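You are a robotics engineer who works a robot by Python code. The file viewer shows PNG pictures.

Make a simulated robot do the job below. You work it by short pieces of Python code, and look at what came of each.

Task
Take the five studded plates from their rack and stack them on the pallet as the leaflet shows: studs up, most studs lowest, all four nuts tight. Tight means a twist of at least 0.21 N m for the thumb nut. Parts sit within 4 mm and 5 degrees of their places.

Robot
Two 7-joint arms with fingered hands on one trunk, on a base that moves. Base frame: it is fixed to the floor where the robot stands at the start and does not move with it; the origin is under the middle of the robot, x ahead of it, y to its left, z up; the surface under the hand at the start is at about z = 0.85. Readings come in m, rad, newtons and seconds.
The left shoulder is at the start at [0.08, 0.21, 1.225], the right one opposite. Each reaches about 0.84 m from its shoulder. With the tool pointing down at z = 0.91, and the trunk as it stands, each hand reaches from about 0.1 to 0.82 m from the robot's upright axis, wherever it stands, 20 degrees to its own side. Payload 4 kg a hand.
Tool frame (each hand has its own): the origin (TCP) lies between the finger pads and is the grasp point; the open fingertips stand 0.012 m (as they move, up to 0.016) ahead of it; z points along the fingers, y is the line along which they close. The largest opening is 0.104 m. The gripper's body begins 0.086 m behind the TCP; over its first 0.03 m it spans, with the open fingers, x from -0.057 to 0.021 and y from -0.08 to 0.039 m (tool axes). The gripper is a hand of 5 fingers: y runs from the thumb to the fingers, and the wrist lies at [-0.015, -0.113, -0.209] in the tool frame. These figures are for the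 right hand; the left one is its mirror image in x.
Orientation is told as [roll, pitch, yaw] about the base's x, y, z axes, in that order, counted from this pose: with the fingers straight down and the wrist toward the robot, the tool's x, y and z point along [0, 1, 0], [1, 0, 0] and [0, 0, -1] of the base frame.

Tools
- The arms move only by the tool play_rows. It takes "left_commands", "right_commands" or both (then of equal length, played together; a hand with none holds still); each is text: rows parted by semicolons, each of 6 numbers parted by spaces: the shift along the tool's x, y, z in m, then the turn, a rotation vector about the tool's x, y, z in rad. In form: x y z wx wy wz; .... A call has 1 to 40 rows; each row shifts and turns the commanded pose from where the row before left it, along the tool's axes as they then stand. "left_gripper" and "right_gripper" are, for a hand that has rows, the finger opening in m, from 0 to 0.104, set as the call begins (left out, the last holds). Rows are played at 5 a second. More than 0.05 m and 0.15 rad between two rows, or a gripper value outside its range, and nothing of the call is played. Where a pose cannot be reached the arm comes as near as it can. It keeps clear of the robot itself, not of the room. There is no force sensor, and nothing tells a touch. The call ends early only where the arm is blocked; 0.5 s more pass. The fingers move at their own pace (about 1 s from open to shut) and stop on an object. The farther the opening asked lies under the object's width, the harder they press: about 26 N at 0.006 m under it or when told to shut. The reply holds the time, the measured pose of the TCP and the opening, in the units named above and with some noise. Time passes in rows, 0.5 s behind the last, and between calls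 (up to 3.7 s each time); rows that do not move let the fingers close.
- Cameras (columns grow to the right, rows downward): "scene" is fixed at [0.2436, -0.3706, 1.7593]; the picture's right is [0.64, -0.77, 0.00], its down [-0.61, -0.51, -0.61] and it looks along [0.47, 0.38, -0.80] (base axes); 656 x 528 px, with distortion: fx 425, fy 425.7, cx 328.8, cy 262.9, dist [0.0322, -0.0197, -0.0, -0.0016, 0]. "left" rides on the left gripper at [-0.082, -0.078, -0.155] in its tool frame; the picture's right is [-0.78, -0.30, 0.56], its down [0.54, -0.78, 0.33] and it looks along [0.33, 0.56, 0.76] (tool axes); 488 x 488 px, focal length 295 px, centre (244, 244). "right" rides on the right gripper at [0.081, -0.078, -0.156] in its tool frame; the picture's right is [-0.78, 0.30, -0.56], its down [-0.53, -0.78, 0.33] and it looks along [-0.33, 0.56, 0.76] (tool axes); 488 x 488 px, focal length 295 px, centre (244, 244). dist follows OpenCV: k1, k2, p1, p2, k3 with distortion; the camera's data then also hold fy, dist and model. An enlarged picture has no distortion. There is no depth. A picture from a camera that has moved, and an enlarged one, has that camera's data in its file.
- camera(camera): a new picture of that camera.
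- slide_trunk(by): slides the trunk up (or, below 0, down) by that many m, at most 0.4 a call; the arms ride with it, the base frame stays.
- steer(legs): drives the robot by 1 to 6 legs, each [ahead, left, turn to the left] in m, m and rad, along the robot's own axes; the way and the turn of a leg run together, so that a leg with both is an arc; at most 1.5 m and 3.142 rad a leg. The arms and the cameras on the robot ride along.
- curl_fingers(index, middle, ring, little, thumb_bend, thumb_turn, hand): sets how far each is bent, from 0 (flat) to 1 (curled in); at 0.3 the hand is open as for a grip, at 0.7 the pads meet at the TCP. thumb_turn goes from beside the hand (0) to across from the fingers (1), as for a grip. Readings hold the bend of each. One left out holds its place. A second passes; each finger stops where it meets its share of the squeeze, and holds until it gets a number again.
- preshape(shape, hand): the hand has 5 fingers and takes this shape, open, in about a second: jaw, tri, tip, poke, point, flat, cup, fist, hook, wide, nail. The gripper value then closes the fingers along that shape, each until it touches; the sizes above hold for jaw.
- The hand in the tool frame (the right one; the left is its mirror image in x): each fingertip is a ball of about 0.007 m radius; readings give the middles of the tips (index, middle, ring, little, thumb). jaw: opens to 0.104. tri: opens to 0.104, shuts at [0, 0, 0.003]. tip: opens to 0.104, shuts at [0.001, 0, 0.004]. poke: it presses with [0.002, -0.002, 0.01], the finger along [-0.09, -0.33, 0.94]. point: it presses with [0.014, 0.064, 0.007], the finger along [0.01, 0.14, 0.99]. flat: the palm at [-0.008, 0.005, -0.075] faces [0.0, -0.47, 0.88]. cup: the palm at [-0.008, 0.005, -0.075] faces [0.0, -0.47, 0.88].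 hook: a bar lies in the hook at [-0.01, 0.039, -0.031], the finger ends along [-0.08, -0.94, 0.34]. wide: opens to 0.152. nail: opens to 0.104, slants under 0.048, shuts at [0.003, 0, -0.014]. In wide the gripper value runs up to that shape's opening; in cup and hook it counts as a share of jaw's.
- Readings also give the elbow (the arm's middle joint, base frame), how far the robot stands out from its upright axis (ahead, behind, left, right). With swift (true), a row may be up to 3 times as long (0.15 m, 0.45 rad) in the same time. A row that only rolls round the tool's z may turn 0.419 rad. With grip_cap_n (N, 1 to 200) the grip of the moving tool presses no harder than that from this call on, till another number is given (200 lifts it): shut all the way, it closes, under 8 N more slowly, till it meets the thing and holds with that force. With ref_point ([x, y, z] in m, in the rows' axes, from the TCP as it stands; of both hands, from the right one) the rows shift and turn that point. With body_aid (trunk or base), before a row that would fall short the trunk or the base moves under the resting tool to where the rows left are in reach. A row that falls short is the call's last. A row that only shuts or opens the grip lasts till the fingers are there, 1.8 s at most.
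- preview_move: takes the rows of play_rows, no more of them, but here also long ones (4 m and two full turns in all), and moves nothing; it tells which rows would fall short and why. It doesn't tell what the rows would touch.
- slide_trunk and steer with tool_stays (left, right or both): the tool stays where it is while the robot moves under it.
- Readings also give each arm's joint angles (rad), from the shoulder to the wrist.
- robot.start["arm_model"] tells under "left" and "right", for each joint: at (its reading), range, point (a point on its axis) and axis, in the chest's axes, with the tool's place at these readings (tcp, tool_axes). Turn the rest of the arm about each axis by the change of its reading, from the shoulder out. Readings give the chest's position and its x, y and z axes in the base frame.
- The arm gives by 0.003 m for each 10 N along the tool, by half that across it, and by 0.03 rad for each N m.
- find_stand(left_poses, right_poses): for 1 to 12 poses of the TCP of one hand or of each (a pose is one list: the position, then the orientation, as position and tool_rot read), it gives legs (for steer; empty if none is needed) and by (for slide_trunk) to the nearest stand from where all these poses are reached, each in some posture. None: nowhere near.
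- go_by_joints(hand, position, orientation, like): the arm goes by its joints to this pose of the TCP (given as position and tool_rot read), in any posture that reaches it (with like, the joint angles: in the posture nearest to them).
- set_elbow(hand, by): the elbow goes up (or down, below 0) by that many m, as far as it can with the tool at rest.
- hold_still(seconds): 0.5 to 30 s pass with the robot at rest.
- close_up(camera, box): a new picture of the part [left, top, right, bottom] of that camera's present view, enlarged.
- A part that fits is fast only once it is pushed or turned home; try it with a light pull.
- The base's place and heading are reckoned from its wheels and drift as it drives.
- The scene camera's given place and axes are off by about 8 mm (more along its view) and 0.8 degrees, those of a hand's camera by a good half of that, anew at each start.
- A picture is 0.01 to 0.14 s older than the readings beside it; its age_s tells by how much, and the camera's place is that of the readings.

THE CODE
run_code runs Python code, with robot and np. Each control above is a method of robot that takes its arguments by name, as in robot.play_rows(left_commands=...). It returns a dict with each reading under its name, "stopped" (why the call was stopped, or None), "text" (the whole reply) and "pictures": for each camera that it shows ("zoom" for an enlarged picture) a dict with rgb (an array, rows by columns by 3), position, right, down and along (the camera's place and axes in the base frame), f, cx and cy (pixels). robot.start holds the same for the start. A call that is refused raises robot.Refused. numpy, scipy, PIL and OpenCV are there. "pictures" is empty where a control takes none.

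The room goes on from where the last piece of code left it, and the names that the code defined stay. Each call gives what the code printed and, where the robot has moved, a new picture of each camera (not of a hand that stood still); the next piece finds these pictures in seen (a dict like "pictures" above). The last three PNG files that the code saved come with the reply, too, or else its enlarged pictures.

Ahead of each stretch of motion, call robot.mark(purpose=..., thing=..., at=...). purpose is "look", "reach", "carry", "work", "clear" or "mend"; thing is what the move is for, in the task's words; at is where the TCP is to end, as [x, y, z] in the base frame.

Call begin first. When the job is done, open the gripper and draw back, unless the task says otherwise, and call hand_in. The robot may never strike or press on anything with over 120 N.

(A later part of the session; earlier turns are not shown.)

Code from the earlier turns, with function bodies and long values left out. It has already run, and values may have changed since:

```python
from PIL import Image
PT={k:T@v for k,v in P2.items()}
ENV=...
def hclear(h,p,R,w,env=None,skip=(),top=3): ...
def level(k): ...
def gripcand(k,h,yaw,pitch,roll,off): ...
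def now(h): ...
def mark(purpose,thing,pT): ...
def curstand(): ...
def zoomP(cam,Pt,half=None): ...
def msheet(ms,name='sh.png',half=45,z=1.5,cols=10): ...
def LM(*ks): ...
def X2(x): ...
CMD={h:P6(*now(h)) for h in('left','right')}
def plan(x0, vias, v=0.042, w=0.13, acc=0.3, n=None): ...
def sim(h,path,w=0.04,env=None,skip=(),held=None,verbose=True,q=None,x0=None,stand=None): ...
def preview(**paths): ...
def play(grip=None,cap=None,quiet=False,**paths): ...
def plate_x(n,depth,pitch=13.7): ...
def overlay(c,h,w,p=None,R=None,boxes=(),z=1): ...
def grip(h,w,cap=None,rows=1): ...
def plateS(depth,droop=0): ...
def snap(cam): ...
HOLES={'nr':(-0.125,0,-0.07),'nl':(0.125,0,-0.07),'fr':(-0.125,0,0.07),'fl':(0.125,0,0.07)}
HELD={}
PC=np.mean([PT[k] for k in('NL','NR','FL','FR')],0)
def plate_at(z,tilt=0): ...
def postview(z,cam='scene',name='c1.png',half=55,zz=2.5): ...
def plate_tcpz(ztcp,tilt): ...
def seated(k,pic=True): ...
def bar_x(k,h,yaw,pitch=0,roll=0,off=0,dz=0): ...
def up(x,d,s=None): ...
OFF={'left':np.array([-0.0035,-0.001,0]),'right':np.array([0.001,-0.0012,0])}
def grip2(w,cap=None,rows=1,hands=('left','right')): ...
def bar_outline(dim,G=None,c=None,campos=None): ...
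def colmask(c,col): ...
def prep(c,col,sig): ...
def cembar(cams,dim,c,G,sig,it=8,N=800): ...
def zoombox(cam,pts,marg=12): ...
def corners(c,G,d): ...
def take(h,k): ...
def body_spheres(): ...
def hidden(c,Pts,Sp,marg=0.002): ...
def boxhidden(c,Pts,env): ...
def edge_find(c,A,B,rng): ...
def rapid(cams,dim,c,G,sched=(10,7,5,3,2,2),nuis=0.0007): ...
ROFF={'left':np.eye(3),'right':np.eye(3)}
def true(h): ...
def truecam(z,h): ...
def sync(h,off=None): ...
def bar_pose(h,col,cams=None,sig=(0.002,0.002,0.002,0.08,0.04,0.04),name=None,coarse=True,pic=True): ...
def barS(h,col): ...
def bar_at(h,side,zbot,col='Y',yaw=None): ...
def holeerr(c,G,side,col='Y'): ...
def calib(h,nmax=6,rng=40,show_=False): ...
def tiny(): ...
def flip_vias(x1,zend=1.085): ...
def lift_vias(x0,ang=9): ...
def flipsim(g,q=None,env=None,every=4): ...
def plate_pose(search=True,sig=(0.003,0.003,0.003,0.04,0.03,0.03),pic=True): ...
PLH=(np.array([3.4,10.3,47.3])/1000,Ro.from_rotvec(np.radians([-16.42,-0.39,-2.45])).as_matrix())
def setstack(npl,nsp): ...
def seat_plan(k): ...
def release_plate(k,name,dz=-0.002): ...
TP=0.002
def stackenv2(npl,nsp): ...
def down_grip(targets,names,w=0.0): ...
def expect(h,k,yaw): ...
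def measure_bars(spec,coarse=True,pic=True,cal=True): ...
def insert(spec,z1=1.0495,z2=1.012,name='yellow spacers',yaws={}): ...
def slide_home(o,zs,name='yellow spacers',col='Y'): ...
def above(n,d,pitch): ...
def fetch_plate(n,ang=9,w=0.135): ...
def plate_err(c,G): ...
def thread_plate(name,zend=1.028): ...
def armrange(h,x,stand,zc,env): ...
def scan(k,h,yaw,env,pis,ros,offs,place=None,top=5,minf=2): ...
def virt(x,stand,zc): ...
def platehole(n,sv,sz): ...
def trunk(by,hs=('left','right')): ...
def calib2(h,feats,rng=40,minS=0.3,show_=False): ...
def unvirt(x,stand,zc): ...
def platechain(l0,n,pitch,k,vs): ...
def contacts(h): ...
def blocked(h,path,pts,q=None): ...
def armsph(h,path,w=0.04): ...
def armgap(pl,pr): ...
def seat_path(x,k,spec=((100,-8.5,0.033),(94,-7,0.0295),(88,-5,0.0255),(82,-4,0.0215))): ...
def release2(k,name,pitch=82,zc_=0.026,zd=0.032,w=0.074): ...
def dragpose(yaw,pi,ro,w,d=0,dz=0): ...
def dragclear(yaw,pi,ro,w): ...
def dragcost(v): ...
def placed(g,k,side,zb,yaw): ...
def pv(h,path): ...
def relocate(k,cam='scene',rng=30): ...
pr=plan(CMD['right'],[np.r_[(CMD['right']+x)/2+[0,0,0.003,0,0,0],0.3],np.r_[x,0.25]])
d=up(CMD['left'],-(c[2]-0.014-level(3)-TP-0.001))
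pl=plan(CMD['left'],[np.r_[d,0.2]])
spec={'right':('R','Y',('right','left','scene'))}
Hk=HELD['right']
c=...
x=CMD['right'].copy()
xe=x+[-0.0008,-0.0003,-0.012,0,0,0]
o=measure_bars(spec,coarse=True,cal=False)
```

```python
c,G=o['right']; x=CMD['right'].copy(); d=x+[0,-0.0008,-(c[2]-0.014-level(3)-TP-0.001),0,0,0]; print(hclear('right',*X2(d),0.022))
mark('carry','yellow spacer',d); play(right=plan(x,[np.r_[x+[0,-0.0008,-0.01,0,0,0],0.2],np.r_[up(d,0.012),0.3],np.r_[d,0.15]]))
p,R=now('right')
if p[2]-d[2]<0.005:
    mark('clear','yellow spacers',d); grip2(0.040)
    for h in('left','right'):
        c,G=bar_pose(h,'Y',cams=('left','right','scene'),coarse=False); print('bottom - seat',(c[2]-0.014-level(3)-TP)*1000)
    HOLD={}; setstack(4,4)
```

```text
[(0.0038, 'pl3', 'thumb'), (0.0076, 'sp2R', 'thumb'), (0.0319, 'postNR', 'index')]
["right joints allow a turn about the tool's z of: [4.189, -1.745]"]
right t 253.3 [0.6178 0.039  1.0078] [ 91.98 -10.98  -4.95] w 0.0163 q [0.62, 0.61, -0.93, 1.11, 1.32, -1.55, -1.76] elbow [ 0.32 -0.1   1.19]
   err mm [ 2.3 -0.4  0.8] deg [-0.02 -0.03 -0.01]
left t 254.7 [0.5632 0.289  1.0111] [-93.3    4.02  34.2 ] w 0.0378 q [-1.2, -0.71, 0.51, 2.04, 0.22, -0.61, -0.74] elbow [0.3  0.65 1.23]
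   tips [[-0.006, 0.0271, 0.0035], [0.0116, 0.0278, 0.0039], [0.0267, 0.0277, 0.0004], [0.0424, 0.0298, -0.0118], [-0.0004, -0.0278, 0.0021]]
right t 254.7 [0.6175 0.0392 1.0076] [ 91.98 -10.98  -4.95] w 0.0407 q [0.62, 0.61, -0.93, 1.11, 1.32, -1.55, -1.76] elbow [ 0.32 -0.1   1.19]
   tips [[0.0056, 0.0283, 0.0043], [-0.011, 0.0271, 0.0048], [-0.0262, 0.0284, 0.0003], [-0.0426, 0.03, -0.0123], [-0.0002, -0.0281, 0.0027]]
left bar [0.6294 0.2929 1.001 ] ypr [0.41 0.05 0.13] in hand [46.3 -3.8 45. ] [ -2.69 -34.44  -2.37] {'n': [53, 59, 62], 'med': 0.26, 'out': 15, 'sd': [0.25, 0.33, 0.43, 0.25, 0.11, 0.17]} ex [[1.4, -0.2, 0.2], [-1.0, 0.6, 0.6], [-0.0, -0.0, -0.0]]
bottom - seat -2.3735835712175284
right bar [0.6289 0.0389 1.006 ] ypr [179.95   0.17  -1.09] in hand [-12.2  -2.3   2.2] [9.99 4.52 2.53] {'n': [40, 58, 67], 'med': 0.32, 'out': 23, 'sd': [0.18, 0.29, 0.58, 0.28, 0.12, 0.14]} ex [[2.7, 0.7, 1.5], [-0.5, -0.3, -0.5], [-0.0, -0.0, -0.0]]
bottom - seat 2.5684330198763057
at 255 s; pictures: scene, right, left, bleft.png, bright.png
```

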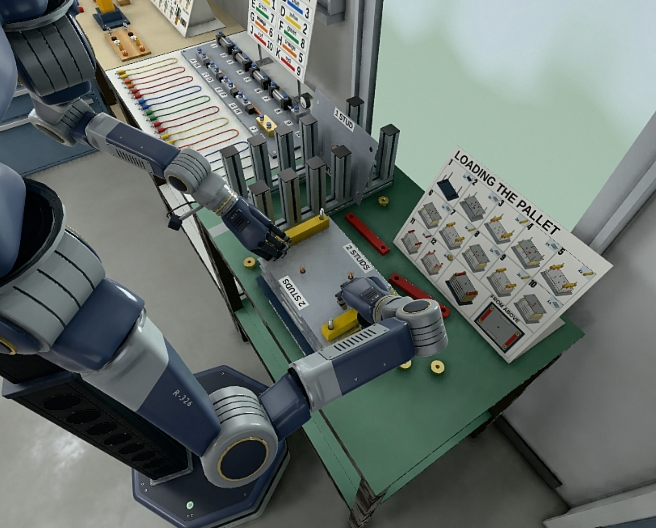

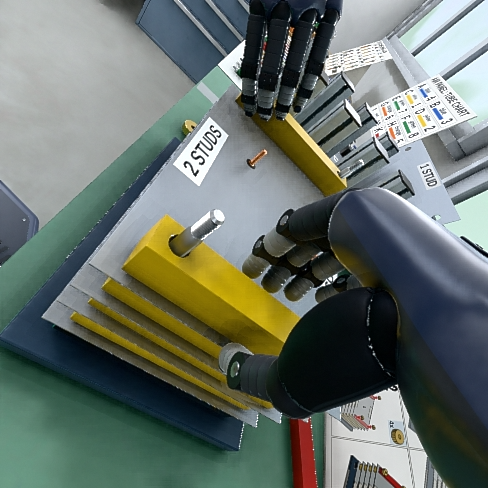

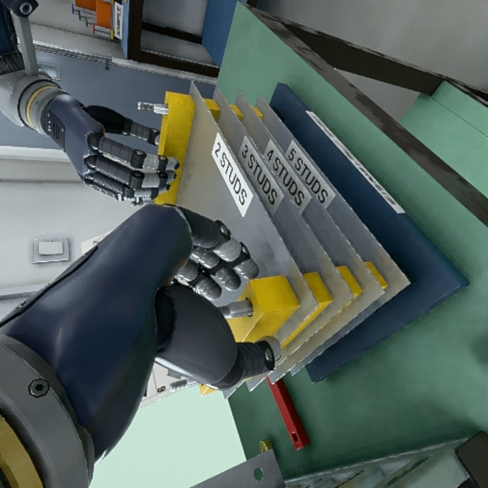

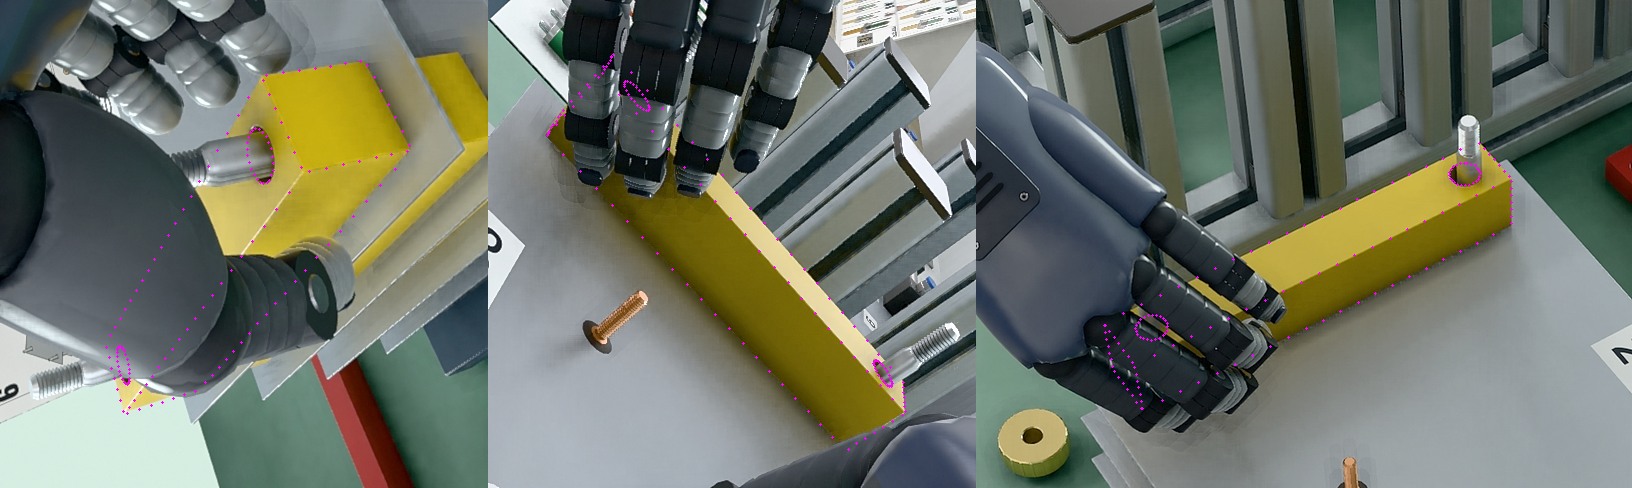

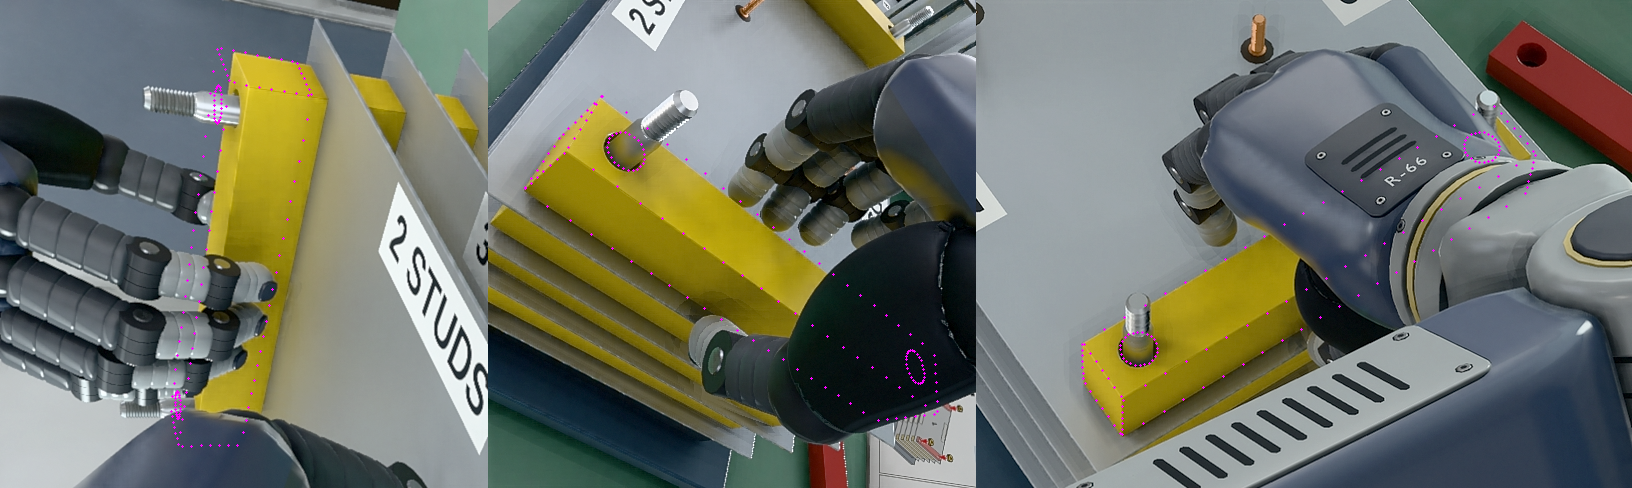

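```python
sync('left'); sync('right'); xl=CMD['left']; xr=CMD['right']
pi1=13.7; g1=plate_x(1,0.052,pi1)
pl=plan(xl,[up(xl,0.03,0.5),np.r_[xl[:3]+[0.012,0.004,0.07],xl[3]+4,xl[4],xl[5]-3],[0.67,0.37,1.12,-55,10,14],[0.82,0.48,1.15,-18,13,3],np.r_[above(1,0.105,pi1),0.8],np.r_[above(1,0.072,pi1),0.5]])
pr=plan(xr,[up(xr,0.03,0.5),up(xr,0.06),[0.645,-0.05,1.08,65,-5,-2],[0.73,-0.16,1.04,10,0,4]])
q=sim('left',pl,0.04); sim('right',pr,0.04); print(min(armgap(pl,pr)),blocked('right',pr,np.array([np.r_[PT[k][:2],z_] for k in('NL','FL','NR','FR') for z_ in(1.02,1.08)])))
lv=lift_vias(g1); ch=list(pl)+[g1]+list(plan(g1,lv+flip_vias(lv[-1],1.095),w=0.135,v=0.046))+[np.array([0.583,0.168,1.056,-183,107,-8]),np.array([0.583,0.168,1.034,-183,76,-3]),np.array([0.50,0.168,1.046,-183,76,0])]
preview(left=pl,right=pr); preview(left=ch); tiny()
sv=CMD['left'].copy(); CMD['left']=pl[-1].copy(); flipsim(g1,q=q,every=6); CMD['left']=sv
```

```text
left 21 rows; ikerr 0.1106 margins [0.0, 0.0, 0.78, 0.33, 1.83, 0.43, 2.25] 
  q [-1.87, -1.15, 1.63, 1.33, 1.01, -0.94, 0.38] elbow [0.46 0.69 1.32] 
   [(0.0055, 'sp3L', 'thumb', 1), (0.0126, 'postNL', 'thumb', 1), (0.014, 'pl3', 'index', 1), (0.0214, 'sp2L', 'index', 1)]
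right 17 rows; ikerr 0.0002 margins [1.1, 1.41, 1.64, 0.98, 1.52, 0.36, 1.27] 
  q [0.66, 0.75, -0.73, 1.02, 0.86, -1.08, -0.55] elbow [ 0.34 -0.13  1.22] 
   [(0.0069, 'sp3R', 'index', 1), (0.0113, 'pl3', 'thumb', 1), (0.0164, 'sp2R', 'thumb', 1), (0.0366, 'postNR', 'index', 1)]
0.152 (array([False, False, False, False, False, False, False, False]), array([ 0.34, -0.13,  1.22]), np.float64(0.0001))
preview: every row is in reach
preview: every row is in reach
1 [0.92, 0.51, 1.1, 0.5, 13.7] [-1.87, -1.15, 1.61, 1.33, 1.02, -0.93, 0.38] 0.104 [0.46 0.69 1.32] plate-arm 0.204
7 [0.91, 0.51, 1.06, 0.5, 13.7] [-1.87, -1.15, 1.5, 1.3, 1.03, -0.84, 0.41] 0.098 [0.46 0.69 1.33] plate-arm 0.205
13 [0.94, 0.51, 1.23, 0.5, 13.7] [-1.87, -1.15, 1.93, 1.46, 0.99, -1.19, 0.32] 0.132 [0.46 0.68 1.32] plate-arm 0.202
19 [0.87, 0.43, 1.28, -33.36, 16.57] [-1.87, -1.15, 1.99, 1.65, 1.21, -1.35, -0.1] 0.134 [0.46 0.68 1.32] plate-arm 0.198
25 [0.79, 0.34, 1.27, -70.86, 25.37] [-1.87, -1.15, 1.89, 1.86, 1.36, -1.46, -0.5] 0.164 [0.46 0.68 1.32] plate-arm 0.192
31 [0.72, 0.26, 1.25, -105.6, 42.33] [-1.87, -1.15, 1.72, 2.12, 1.23, -1.52, -0.87] 0.217 [0.46 0.68 1.32] plate-arm 0.165
37 [0.66, 0.19, 1.22, -137.25, 64.46] [-1.18, 0.9, 0.71, 1.44, -1.14, -1.94, -2.04] 0.0 [0.35 0.22 1.25] plate-arm 0.108
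43 [0.61, 0.17, 1.16, -165.76, 90.52] [-1.54, 0.33, 0.56, 1.6, -1.11, -1.67, -1.9] 0.0 [0.31 0.36 1.16] plate-arm 0.137
49 [0.58, 0.17, 0.96, -180.0, 99.0] [-1.64, 0.11, 0.48, 1.03, -1.21, -1.28, -1.26] 0.0 [0.32 0.43 1.15] plate-arm 0.147
at 255 s; pictures: scene, none.png
```

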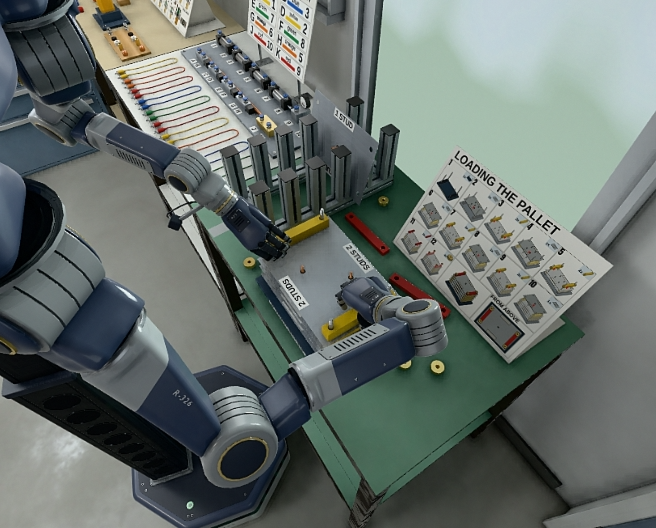

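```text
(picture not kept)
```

```python
mark('reach','plate with 1 stud',g1)
play(left=pl,right=pr,grip={'left':0.038})
calib('right')
calib2('left',{'P1tr':platehole(1,-1,1),'P1tl':platehole(1,1,1),**LM('N2','R1a')},minS=0.3,show_=True)
z=zoomP('scene',np.r_[PC[:2],1.0],half=85); Image.fromarray(overlay(z,None,0,boxes=[ENV['sp3L'],ENV['sp3R']],z=1.3)).save('c1.png')
```

```text
["left joints allow a turn about the tool's z of: [0.698, -1.222]", "right joints allow a turn about the tool's z of: [2.269, -0.873]"]
left t 260.4 [0.9244 0.5103 1.1014] [ 0.29 13.81  0.  ] w 0.0366 q [0.1, 1.13, 0.95, 0.76, -0.64, -1.25, -0.46] elbow [0.59 0.39 1.31]
   err mm [-0.9 -2.1 -2. ] deg [-0.    0.11 -0.21]
right t 260.4 [ 0.7318 -0.1621  1.0391] [9.91 0.06 4.13] w 0.0415 q [0.67, 0.75, -0.74, 1.03, 0.86, -1.09, -0.55] elbow [ 0.33 -0.13  1.21]
   err mm [ 1.8 -2.1 -0.9] deg [ 0.11  0.08 -0.09]
right off [0.3 2.3 1. ] [ 0.05  0.02 -0.19] {'N3': 0.5, 'N4': 0.5, 'R2b': 0.1}
left off [ 3.4  0.9 -0.7] [ 0.03  0.47 -0.21] {'P1tr': 0.6, 'P1tl': 0.4, 'N2': 2.5, 'R1a': 1.4}
at 260 s; pictures: scene, right, left, sh.png, c1.png
```

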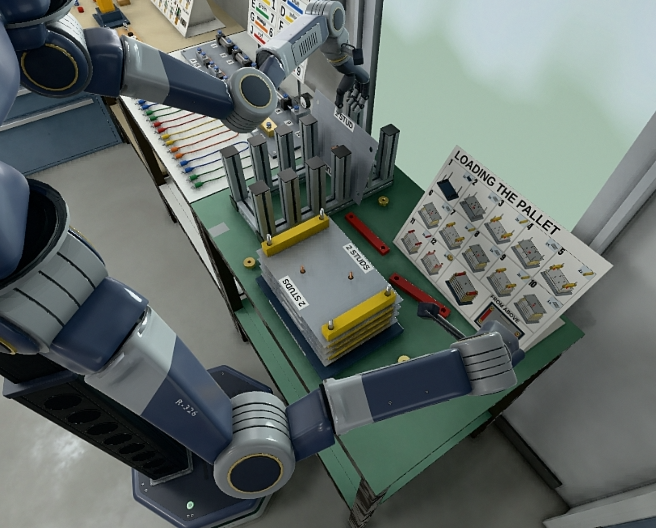

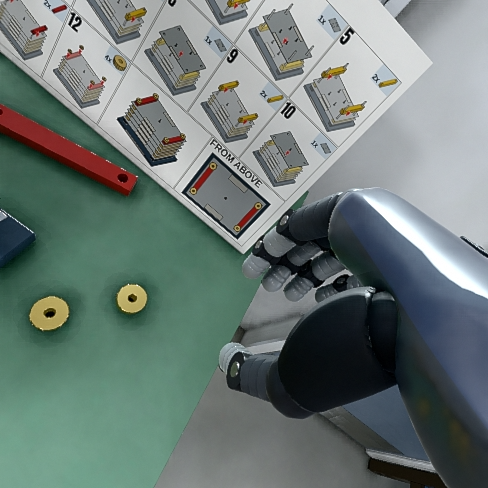

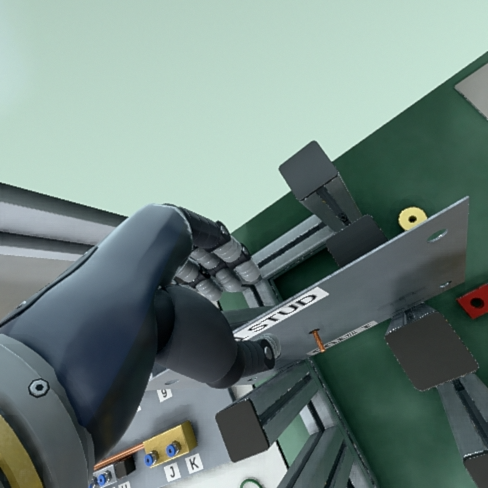

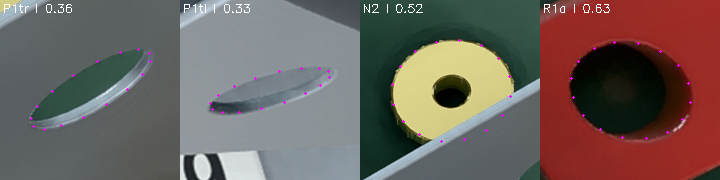

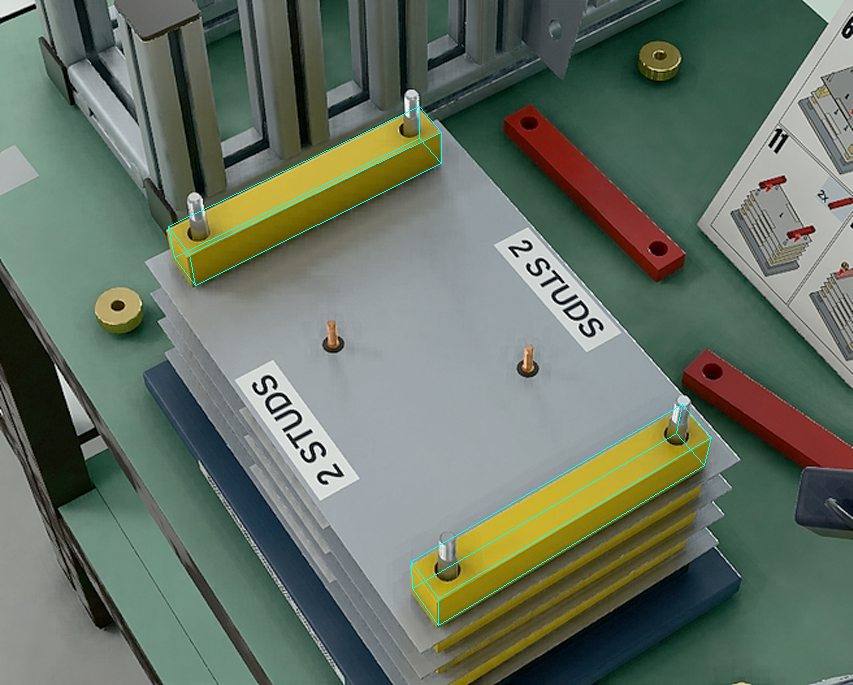

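```python
sync('left'); g=g1
pa=plan(CMD['left'],[np.r_[g,0.5]]); sim('left',pa,0.036)
lv=lift_vias(g); chain=list(pa)+list(plan(g,lv+flip_vias(lv[-1],1.092),w=0.135,v=0.046))
if preview(left=chain):
    mark('reach','plate with 1 stud',g); play(left=pa); grip('left',0)
    ENV.pop('P1',None); sync('left'); lv=lift_vias(CMD['left'],9); pa=plan(CMD['left'],lv+flip_vias(lv[-1],1.092),w=0.135,v=0.046)
    for d in(3,20): sim('left',pa[3:],0.002,held=plateS(0.052,d),x0=pa[2],skip=[k for k in ENV if k[:2] in('up','ra')])
    preview(left=pa); print(len(pa)); flipsim(CMD['left']+1e-6,every=6)
```

```text
left 5 rows; ikerr 0.0001 margins [1.74, 1.03, 1.59, 0.65, 2.21, 0.79, 2.54] 
  q [0.11, 1.01, 0.98, 0.7, -0.61, -1.1, -0.47] elbow [0.58 0.39 1.28] 
   [(0.0141, 'P1', 'thumb', 2), (0.0151, 'upL4', 'little', 5), (0.0402, 'upR4', 'index', 5), (0.0431, 'upL5', 'ring', 5)]
preview: every row is in reach
["left joints allow a turn about the tool's z of: [0.698, -1.222]"]
left t 261.7 [0.9059 0.5104 1.0335] [ 0.8  13.46  0.  ] w 0.0366 q [0.09, 0.99, 0.97, 0.76, -0.58, -1.13, -0.47] elbow [0.57 0.38 1.27]
   err mm [-2.3 -2.   0.1] deg [ 0.   -0.24  0.3 ]
left t 263.4 [0.9047 0.5101 1.0348] [ 0.8  13.41  0.  ] w 0.0 q [0.08, 0.99, 0.97, 0.77, -0.58, -1.13, -0.48] elbow [0.57 0.39 1.27]
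   bend [0.7, 0.71, 0.71, 0.72, 0.69, 1.0] tips [[-0.0049, 0.0017, 0.0036], [0.0114, 0.0024, 0.0026], [0.027, 0.0029, -0.0003], [0.0431, 0.003, -0.012], [-0.0001, -0.0091, 0.0032]]
left 34 rows; ikerr 0.0002 margins [0.08, 0.74, 1.55, 0.63, 1.63, 0.0, 0.94] 
  q [-1.79, 0.03, 0.54, 1.46, -1.23, -1.49, -1.55] elbow [0.33 0.45 1.15] 
   [(0.0322, 'postNR', 'held', 34), (0.0407, 'postNL', 'held', 34), (0.0412, 'st1', 'ring', 34), (0.0417, 'pl3', 'middle', 34)]
left 34 rows; ikerr 0.0002 margins [0.08, 0.74, 1.55, 0.63, 1.63, 0.0, 0.94] 
  q [-1.79, 0.03, 0.54, 1.46, -1.23, -1.49, -1.55] elbow [0.33 0.45 1.15] 
   [(0.031, 'postFR', 'held', 34), (0.0394, 'postFL', 'held', 34), (0.0402, 'postNR', 'held', 34), (0.0412, 'st1', 'ring', 34)]
preview: every row is in reach
37
1 [0.91, 0.51, 1.03, 0.59, 13.87] [0.12, 1.01, 0.96, 0.7, -0.6, -1.11, -0.45] 0.0 [0.58 0.39 1.28] plate-arm 0.147
7 [0.93, 0.51, 1.17, 0.59, 13.87] [0.12, 1.24, 0.89, 0.76, -0.68, -1.37, -0.43] 0.0 [0.61 0.39 1.34] plate-arm 0.147
13 [0.9, 0.46, 1.28, -20.46, 15.44] [0.02, 1.38, 0.84, 0.91, -0.65, -1.71, -0.74] 0.0 [0.62 0.36 1.38] plate-arm 0.135
19 [0.81, 0.37, 1.28, -58.67, 21.06] [-0.26, 1.32, 0.86, 1.15, -0.69, -2.01, -1.28] 0.0 [0.58 0.29 1.36] plate-arm 0.053
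25 [0.74, 0.28, 1.26, -94.19, 36.25] [-0.69, 1.33, 1.0, 1.25, -1.11, -2.01, -1.76] 0.0 [0.49 0.2  1.36] plate-arm 0.069
31 [0.68, 0.21, 1.24, -127.13, 56.43] [-1.08, 1.06, 0.84, 1.39, -1.18, -1.95, -2.02] 0.0 [0.38 0.19 1.29] plate-arm 0.104
37 [0.63, 0.17, 1.19, -156.6, 81.47] [-1.48, 0.58, 0.7, 1.58, -1.16, -1.74, -2.02] 0.0 [0.3  0.3  1.19] plate-arm 0.136
43 [0.58, 0.17, 1.09, -179.31, 105.68] [-1.78, 0.04, 0.55, 1.45, -1.22, -1.49, -1.55] 0.0 [0.33 0.45 1.15] plate-arm 0.147
45 [0.58, 0.17, 0.96, -180.0, 99.0] [-1.73, 0.12, 0.58, 1.03, -1.23, -1.27, -1.26] 0.0 [0.32 0.43 1.15] plate-arm 0.147
at 263 s; pictures: scene, left
```

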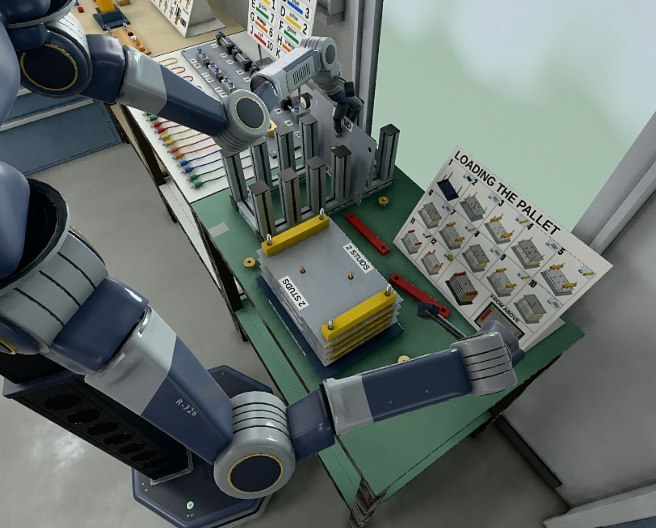

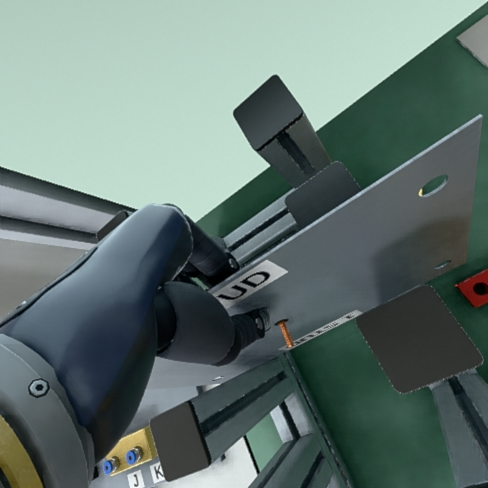

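```python
mark('carry','plate with 1 stud',pa[-1]); play(left=pa)
HELD['left']=PLH; OFF['left']=np.zeros(3); ROFF['left']=np.eye(3)
c,G,m=plate_pose()
x=plate_at(1.058); print(x,hclear('left',*X2(x),0.002))
```

```text
["left joints allow a turn about the tool's z of: [1.396, -2.967]"]
left t 272.1 [0.5809 0.1671 1.0874] [179.94 106.58  -2.2 ] w 0.0 q [-1.73, 0.03, 0.46, 1.45, -1.24, -1.51, -1.53] elbow [0.33 0.45 1.15]
   err mm [-2.1 -2.9 -4.6] deg [ 0.2  -0.08 -0.06]
in hand [-1.   9.  46.5] [-15.13  -2.98  -7.12] res [0.2 0.1 0.1 0.1]
holes-posts mm {'NL': [-6.0, -1.8, 32.8], 'NR': [1.6, -0.3, 55.7], 'FL': [-6.2, 2.9, 36.1], 'FR': [1.4, 4.2, 59.0]}
[   0.5831    0.1677    1.0546 -182.0162  105.0172   -7.4268] [(0.0045, 'pl3', 'ring'), (0.0188, 'st1', 'ring'), (0.0264, 'st3', 'index')]
at 272 s; pictures: scene, left, sh.png
```

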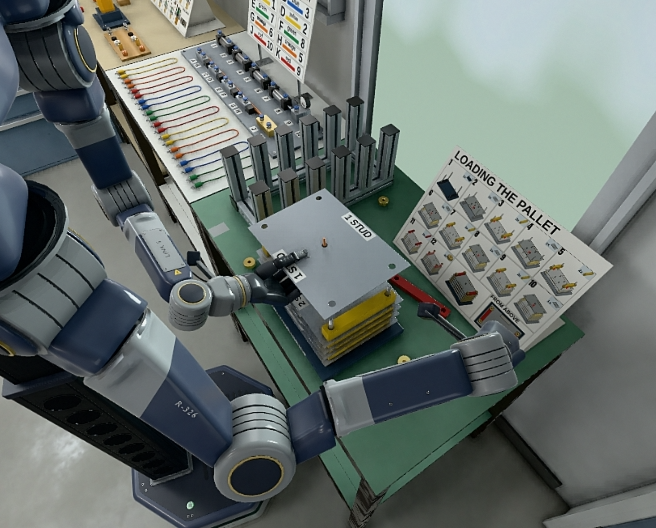

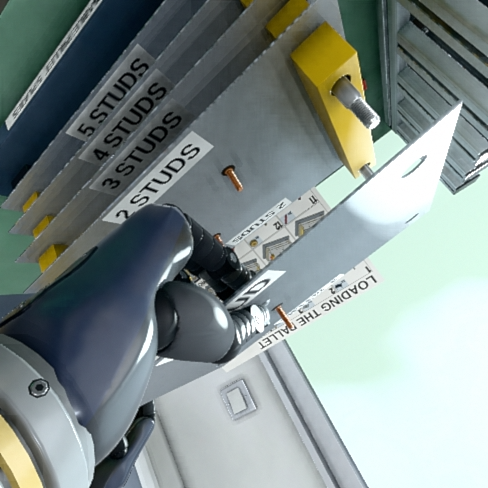

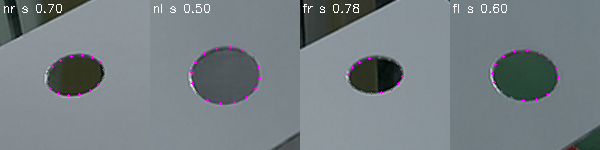

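```python
sync('left'); x=plate_at(1.061); pa=plan(CMD['left'],[np.r_[x,0.4]])
mark('carry','plate with 1 stud',x); play(left=pa)
c,G,m=plate_pose(search=False,pic=False); tiny()
sync('left'); print(CMD['left'])
for t_,zt in((0,1.058),(4,1.053),(7,1.050),(10,1.047)):
    x=plate_tcpz(zt,t_); p,R=X2(x); c0,G0=HELD['left']; print(t_,x.round(4),hclear('left',p,R,0.002,top=1),[round((p+R@(c0+G0@np.array(v)))[2],4) for v in HOLES.values()])
```

```text
["left joints allow a turn about the tool's z of: [1.396, -2.618]"]
left t 273.3 [0.5813 0.1695 1.0584] [178.73 105.59  -7.3 ] w 0.0 q [-1.71, 0.03, 0.46, 1.36, -1.23, -1.48, -1.54] elbow [0.33 0.45 1.15]
   err mm [-1.8  1.8  0.8] deg [-0.15 -0.57  0.68]
in hand [ 1.9 10.7 47.7] [-15.25  -1.61  -7.48] res [0.7 0.3 0.9 0.4]
holes-posts mm {'NL': [1.3, 0.4, 13.5], 'NR': [-1.8, 0.7, 14.7], 'FL': [1.2, -1.3, 14.2], 'FR': [-1.9, -1.1, 15.6]}
[   0.5813    0.1695    1.0584 -181.2659  105.5924   -7.2972]
0 [   0.5815    0.1692    1.058  -180.6025  105.2276   -7.6096] [(0.0078, 'pl3', 'ring')] [np.float64(1.0599), np.float64(1.0599), np.float64(1.0599), np.float64(1.0599)]
4 [   0.5815    0.1692    1.053  -181.1349  101.1928   -7.5489] [(0.0062, 'pl3', 'middle')] [np.float64(1.0564), np.float64(1.0564), np.float64(1.0466), np.float64(1.0466)]
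7 [   0.5817    0.1692    1.05   -181.5306   98.1677   -7.4791] [(0.0047, 'pl3', 'middle')] [np.float64(1.0545), np.float64(1.0545), np.float64(1.0374), np.float64(1.0374)]
10 [   0.5819    0.1692    1.047  -181.922    95.1436   -7.3887] [(0.0033, 'pl3', 'middle')] [np.float64(1.0526), np.float64(1.0526), np.float64(1.0283), np.float64(1.0283)]
at 273 s; pictures: scene, left, none.png
```

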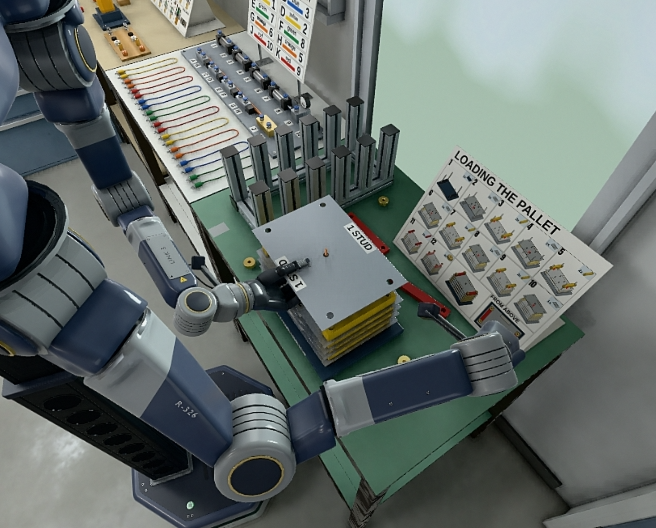

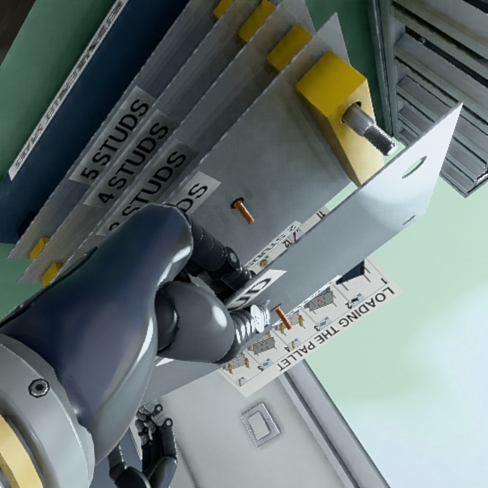

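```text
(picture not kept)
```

```python
c,G,m=plate_pose(search=False,pic=False); msheet([m],half=40,z=3)
```

```text
in hand [ 1.9 10.7 47.8] [-15.2   -1.55  -7.55] res [0.2 0.1 0.3 0.1]
holes-posts mm {'NL': [1.5, 0.4, 13.3], 'NR': [-1.9, 0.7, 14.9], 'FL': [1.4, -1.5, 14.2], 'FR': [-2.0, -1.3, 15.8]}
at 273 s; pictures: sh.png
```

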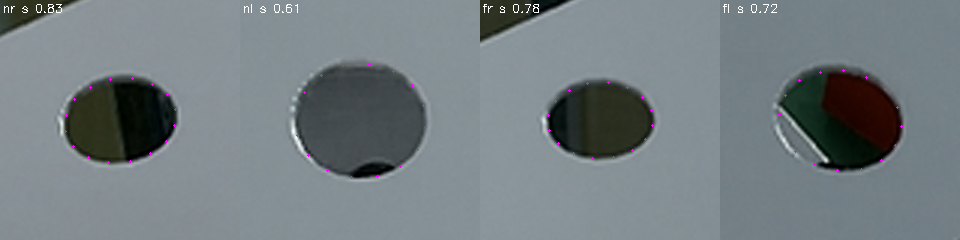

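```python
sync('left'); xs=[np.r_[plate_tcpz(1.057,1),0.25],np.r_[plate_tcpz(1.0535,4),0.2],np.r_[plate_tcpz(1.0505,7),0.25]]
pa=plan(CMD['left'],xs); mark('carry','plate with 1 stud',pa[-1]); play(left=pa)
c,G,m=plate_pose(search=False,pic=False); postview(1.046)
```

```text
["left joints allow a turn about the tool's z of: [1.571, -3.142]"]
left t 274.7 [0.5833 0.1692 1.0513] [178.15  98.12  -7.52] w 0.0 q [-1.69, 0.04, 0.47, 1.42, -1.1, -1.47, -1.65] elbow [0.33 0.45 1.15]
   err mm [ 1.7 -0.   0.8] deg [-0.02  0.01 -0.37]
in hand [ 2.4  9.9 46.8] [-14.99  -1.42  -7.75] res [0.6 0.4 0.9 0.5]
holes-posts mm {'NL': [2.3, -0.4, 9.6], 'NR': [-0.0, -0.1, 10.5], 'FL': [1.2, -1.7, -7.2], 'FR': [-1.1, -1.5, -6.2]}
at 275 s; pictures: scene, left, c1.png
```

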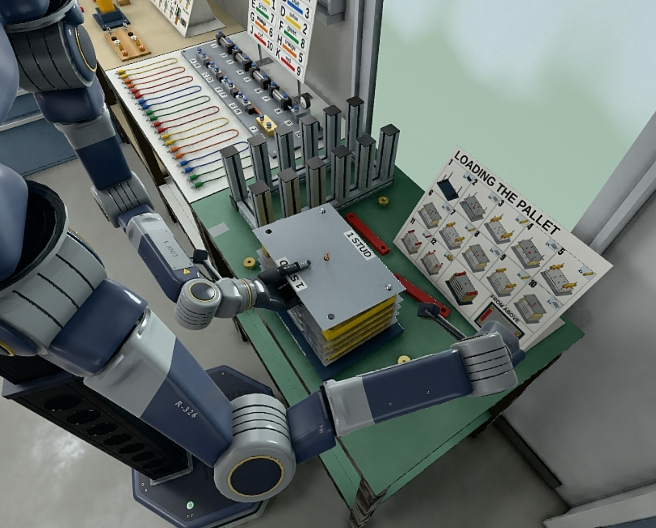

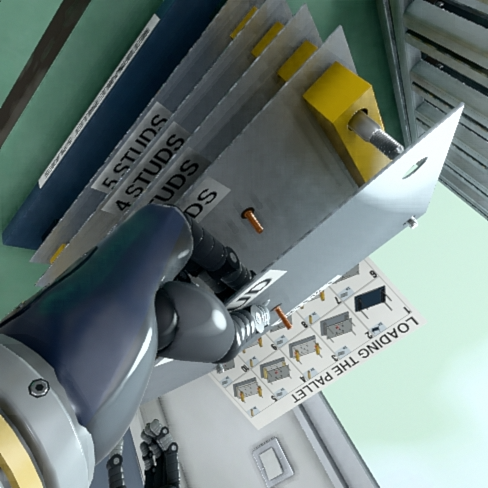

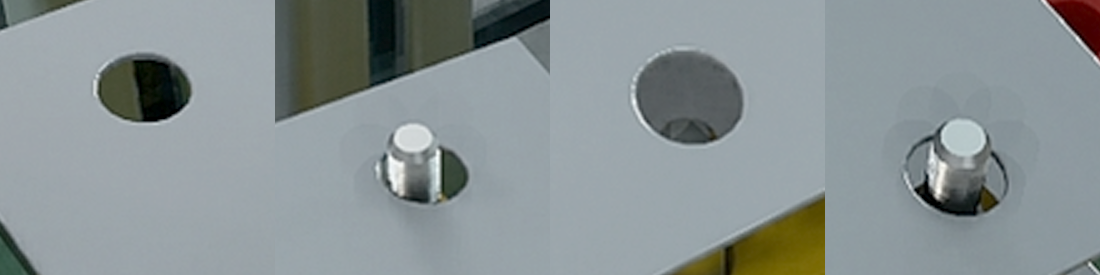

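```python
sync('left'); x=CMD['left'].copy(); x[0]-=0.0002; x[1]+=0.0007; x[3]+=0.5
vs=[]
for pi,ro,dz in((94,-6.5,0.030),(88,-5,0.026),(82,-3.8,0.0215),(77,-3,0.0175)):
    y=x.copy(); y[4]=pi; y[5]=ro; y[2]=level(4)+dz; vs.append(np.r_[y,0.35])
pa=plan(CMD['left'],vs); sim('left',pa,0.002)
if preview(left=pa):
    mark('carry','plate with 1 stud',pa[-1]); play(left=pa); postview(1.04)
```

```text
left 10 rows; ikerr 0.0001 margins [0.19, 1.2, 2.0, 0.98, 1.78, 0.52, 1.11] 
  q [-1.6, 0.09, 0.56, 1.59, -0.72, -1.49, -1.89] elbow [0.32 0.44 1.14] 
   [(0.0038, 'pl3', 'middle', 10), (0.0144, 'st1', 'ring', 10), (0.0223, 'st3', 'index', 10), (0.0338, 'pl2', 'middle', 10)]
preview: every row is in reach
["left joints allow a turn about the tool's z of: [1.745, -4.014]"]
left t 277.2 [0.583  0.169  1.0369] [178.4   77.5   -3.35] w 0.0 q [-1.6, 0.08, 0.54, 1.59, -0.73, -1.5, -1.88] elbow [0.32 0.44 1.15]
   err mm [-0.1 -0.9  2. ] deg [ 0.34 -0.5  -0.28]
at 277 s; pictures: scene, left, c1.png
```

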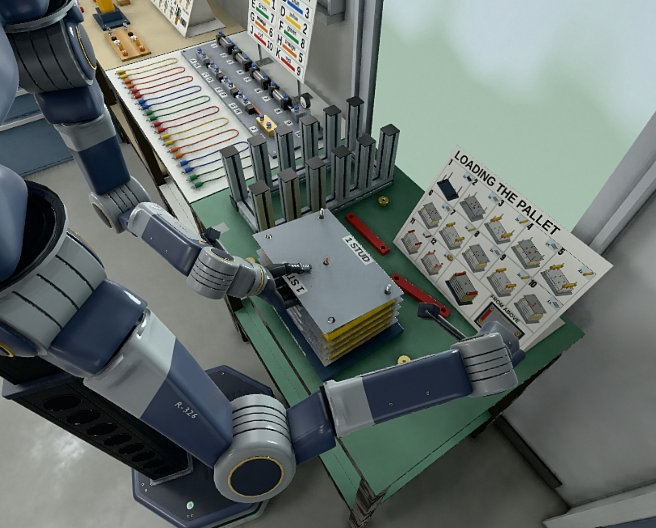

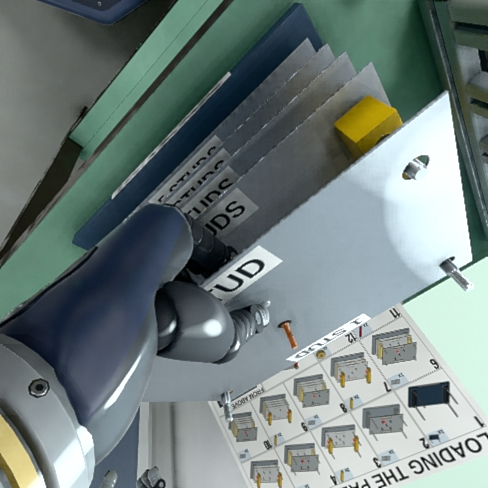

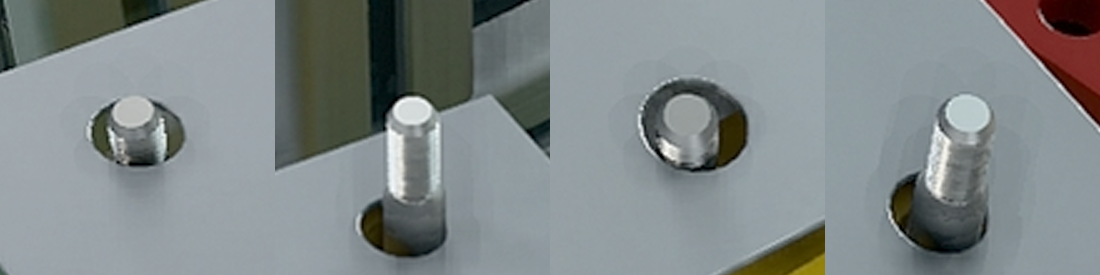

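```python
release2(4,'plate with 1 stud',pitch=77,zc_=0.0225,zd=0.030)
seated(4); setstack(5,4)
```

```text
left 8 rows; ikerr 0.0002 margins [0.1, 1.18, 2.02, 0.89, 2.15, 0.32, 1.12] 
  q [-1.76, 0.03, 0.39, 1.67, -0.71, -1.69, -1.63] elbow [0.33 0.45 1.15] 
   [(0.0014, 'pl3', 'middle', 1), (0.0146, 'st1', 'ring', 1), (0.0212, 'st3', 'index', 1), (0.0314, 'pl2', 'middle', 1)]
preview: every row is in reach
["left joints allow a turn about the tool's z of: [1.745, -4.014]"]
["left joints allow a turn about the tool's z of: [1.396, -3.142]"]
left t 280.8 [0.4941 0.1675 1.0448] [178.59  76.44   0.42] w 0.075 q [-1.73, 0.03, 0.36, 1.68, -0.71, -1.69, -1.62] elbow [0.34 0.46 1.15]
   err mm [-0.9 -1.5 -2.6] deg [-0.4   0.57  0.19]
plate [-0.8  0.9 -0.3] [-0.1  -0.06 -0.01] [0.1 0.2 0.1 0.2]
at 281 s; pictures: scene, left, c1.png
```

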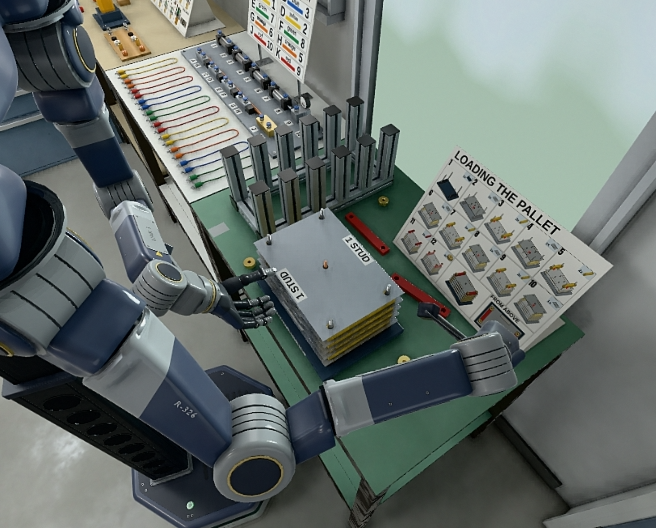

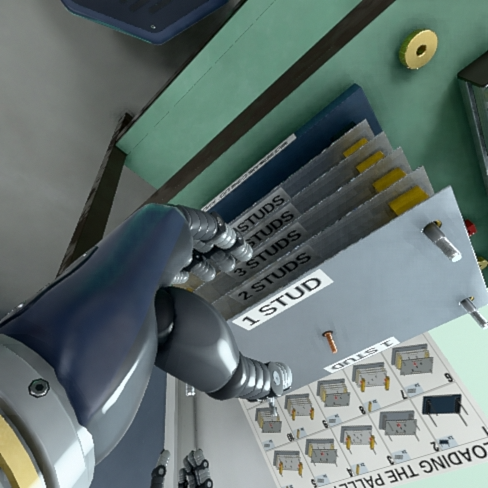

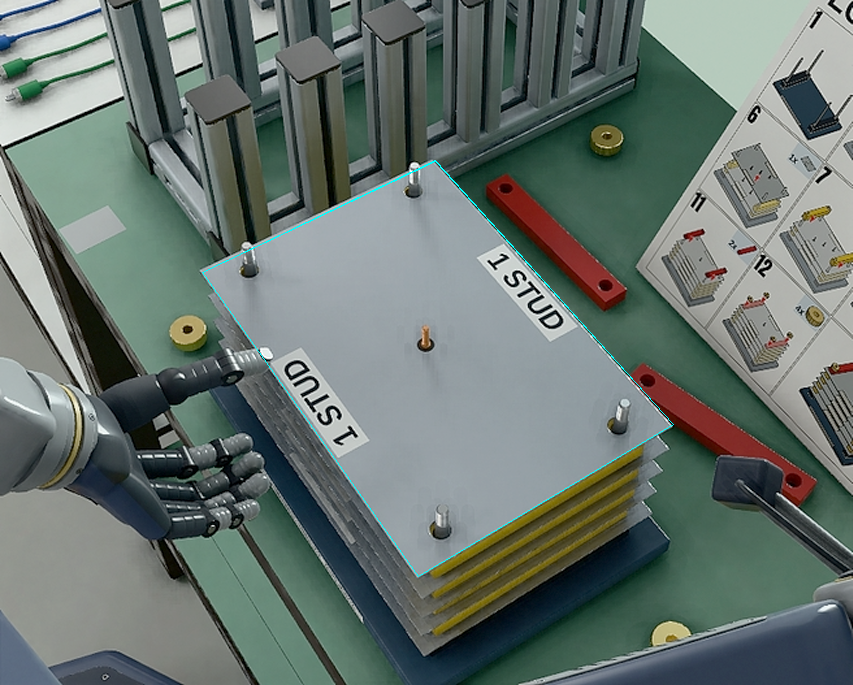

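```python
for k in('R1a','R1b','R2a'): 
    try: relocate(k)
    except Exception as e: print(k,e)
for k in('pl0','pl1','pl2','pl3','pl4'): B=ENV[k]; ENV[k]=(B[0],B[1],np.array([0.102,0.145,B[2][2]]))
sd,zc=curstand()
def scan2(k,h,yaw,pis,ros,offs,w=0.036,top=8,zs=(1.42,1.36,1.30,1.24)):
    out=[]
    for pi in pis:
        for ro in ros:
            for off in offs:
                p,R,hz,ok=gripcand(k,h,yaw,pi,ro,off)
                if not(ok[4] and ok[:2].all()): continue
                c1=hclear(h,p,R,w,skip=(k,'table'),top=2); out.append((min(c1[0][0],0.015)-1e-4*abs(ro)-1e-4*abs(pi)-0.04*abs(off),pi,ro,round(off,3),c1,(hz*1000).round(1).tolist()))
    out.sort(key=lambda x:-x[0])
    for o in out[:top]:
        x=bar_x(k,h,yaw,*o[1:4]); print(k,h,o[1:],'\n     ',[armrange(h,x,sd,z_,ENV) for z_ in zs])
scan2('R1','left',2.8,(-4,-2,0,2,4,6),range(-15,16,5),np.arange(-0.03,0.061,0.01),top=4)
scan2('R2','right',14.8,(-4,-2,0,2,4,6),range(-15,16,5),np.arange(-0.06,0.031,0.01),top=4)
```

```text
R1a [-0.1  0.2  0. ] 0.55
R1b [-0.   0.1  0. ] 0.7
R2a [ 0.3 -0.1  0. ] 0.67
R1 left (2, 0, np.float64(0.04), [(0.0115, 'pl4', 'wrist'), (0.0164, 'upR3', 'palm')], [8.5, 8.5, 12.5, 26.5, 11.0]) 
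      [(0.54, 0.74, (0.0159, 'upR1'), (0.0258, 'pl4')), (0.504, 0.99, (-0.0092, 'upR0'), (0.0258, 'pl4')), (0.473, 1.14, (-0.0405, 'upR0'), (0.0258, 'pl4')), (0.447, 1.01, (-0.0584, 'upR0'), (0.0258, 'pl4'))]
R1 left (2, -5, np.float64(0.03), [(0.0115, 'upR2', 'wrist'), (0.0154, 'pl4', 'wrist')], [10.0, 8.5, 11.0, 23.7, 12.0]) 
      [(0.539, 0.75, (0.011, 'upR1'), (0.0211, 'upR2')), (0.503, 0.99, (-0.0103, 'upR0'), (0.0211, 'upR2')), (0.471, 1.13, (-0.0411, 'upR0'), (0.0211, 'upR2')), (0.446, 0.98, (-0.0538, 'upR0'), (0.0211, 'upR2'))]
R1 left (0, -5, np.float64(0.03), [(0.0106, 'pl4', 'wrist'), (0.0118, 'upR2', 'wrist')], [10.0, 8.5, 11.0, 23.7, 10.7]) 
      [(0.537, 0.77, (0.0079, 'upR1'), (0.0216, 'upR2')), (0.5, 1.01, (-0.014, 'upR0'), (0.0216, 'upR2')), (0.467, 1.12, (-0.0395, 'upR0'), (0.0216, 'upR2')), (0.441, 1.02, (-0.0537, 'upR0'), (0.0216, 'upR2'))]
R1 left (2, -5, np.float64(0.02), [(0.0086, 'pl4', 'wrist'), (0.0193, 'postFL', 'wrist')], [10.0, 8.5, 11.0, 23.7, 12.0]) 
      [(0.541, 0.73, (0.0159, 'upR1'), (0.024, 'pl4')), (0.505, 0.98, (-0.0095, 'upR0'), (0.024, 'pl4')), (0.474, 1.14, (-0.0409, 'upR0'), (0.024, 'pl4')), (0.448, 0.99, (-0.0591, 'upR0'), (0.024, 'pl4'))]
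R2 right (2, 5, np.float64(-0.03), [(0.0081, 'leaflet', 'ring'), (0.0088, 'pl4', 'cam')], [10.0, 8.5, 11.0, 23.7, 12.0]) 
      [None, None, (0.574, 0.44, (0.0079, 'postNR'), (0.0308, 'pl4')), (0.553, 0.64, (-0.028, 'postNR'), (0.0308, 'pl4'))]
R2 right (0, 10, np.float64(-0.02), [(0.0077, 'pl4', 'cam'), (0.0099, 'leaflet', 'ring')], [11.5, 8.5, 9.6, 20.8, 11.6]) 
      [None, None, (0.573, 0.45, (0.0052, 'postNR'), (0.0307, 'pl4')), (0.551, 0.65, (-0.0287, 'postNR'), (0.0307, 'pl4'))]
R2 right (0, 10, np.float64(-0.03), [(0.0077, 'leaflet', 'ring'), (0.0094, 'pl4', 'cam')], [11.5, 8.5, 9.6, 20.8, 11.6]) 
      [None, None, (0.577, 0.41, (0.0119, 'postNR'), (0.0386, 'pl4')), (0.555, 0.62, (-0.0262, 'postNR'), (0.0386, 'pl4'))]
R2 right (2, 5, np.float64(-0.02), [(0.0069, 'pl4', 'cam'), (0.0103, 'leaflet', 'ring')], [10.0, 8.5, 11.0, 23.7, 12.0]) 
      [None, (0.597, 0.08, (0.0198, 'postFR'), (0.0247, 'pl4')), (0.571, 0.47, (0.0035, 'postNR'), (0.0247, 'pl4')), (0.55, 0.67, (-0.0334, 'postNR'), (0.0247, 'pl4'))]
at 281 s; pictures: 929_zoom.png, 930_zoom.png, 931_zoom.png
```

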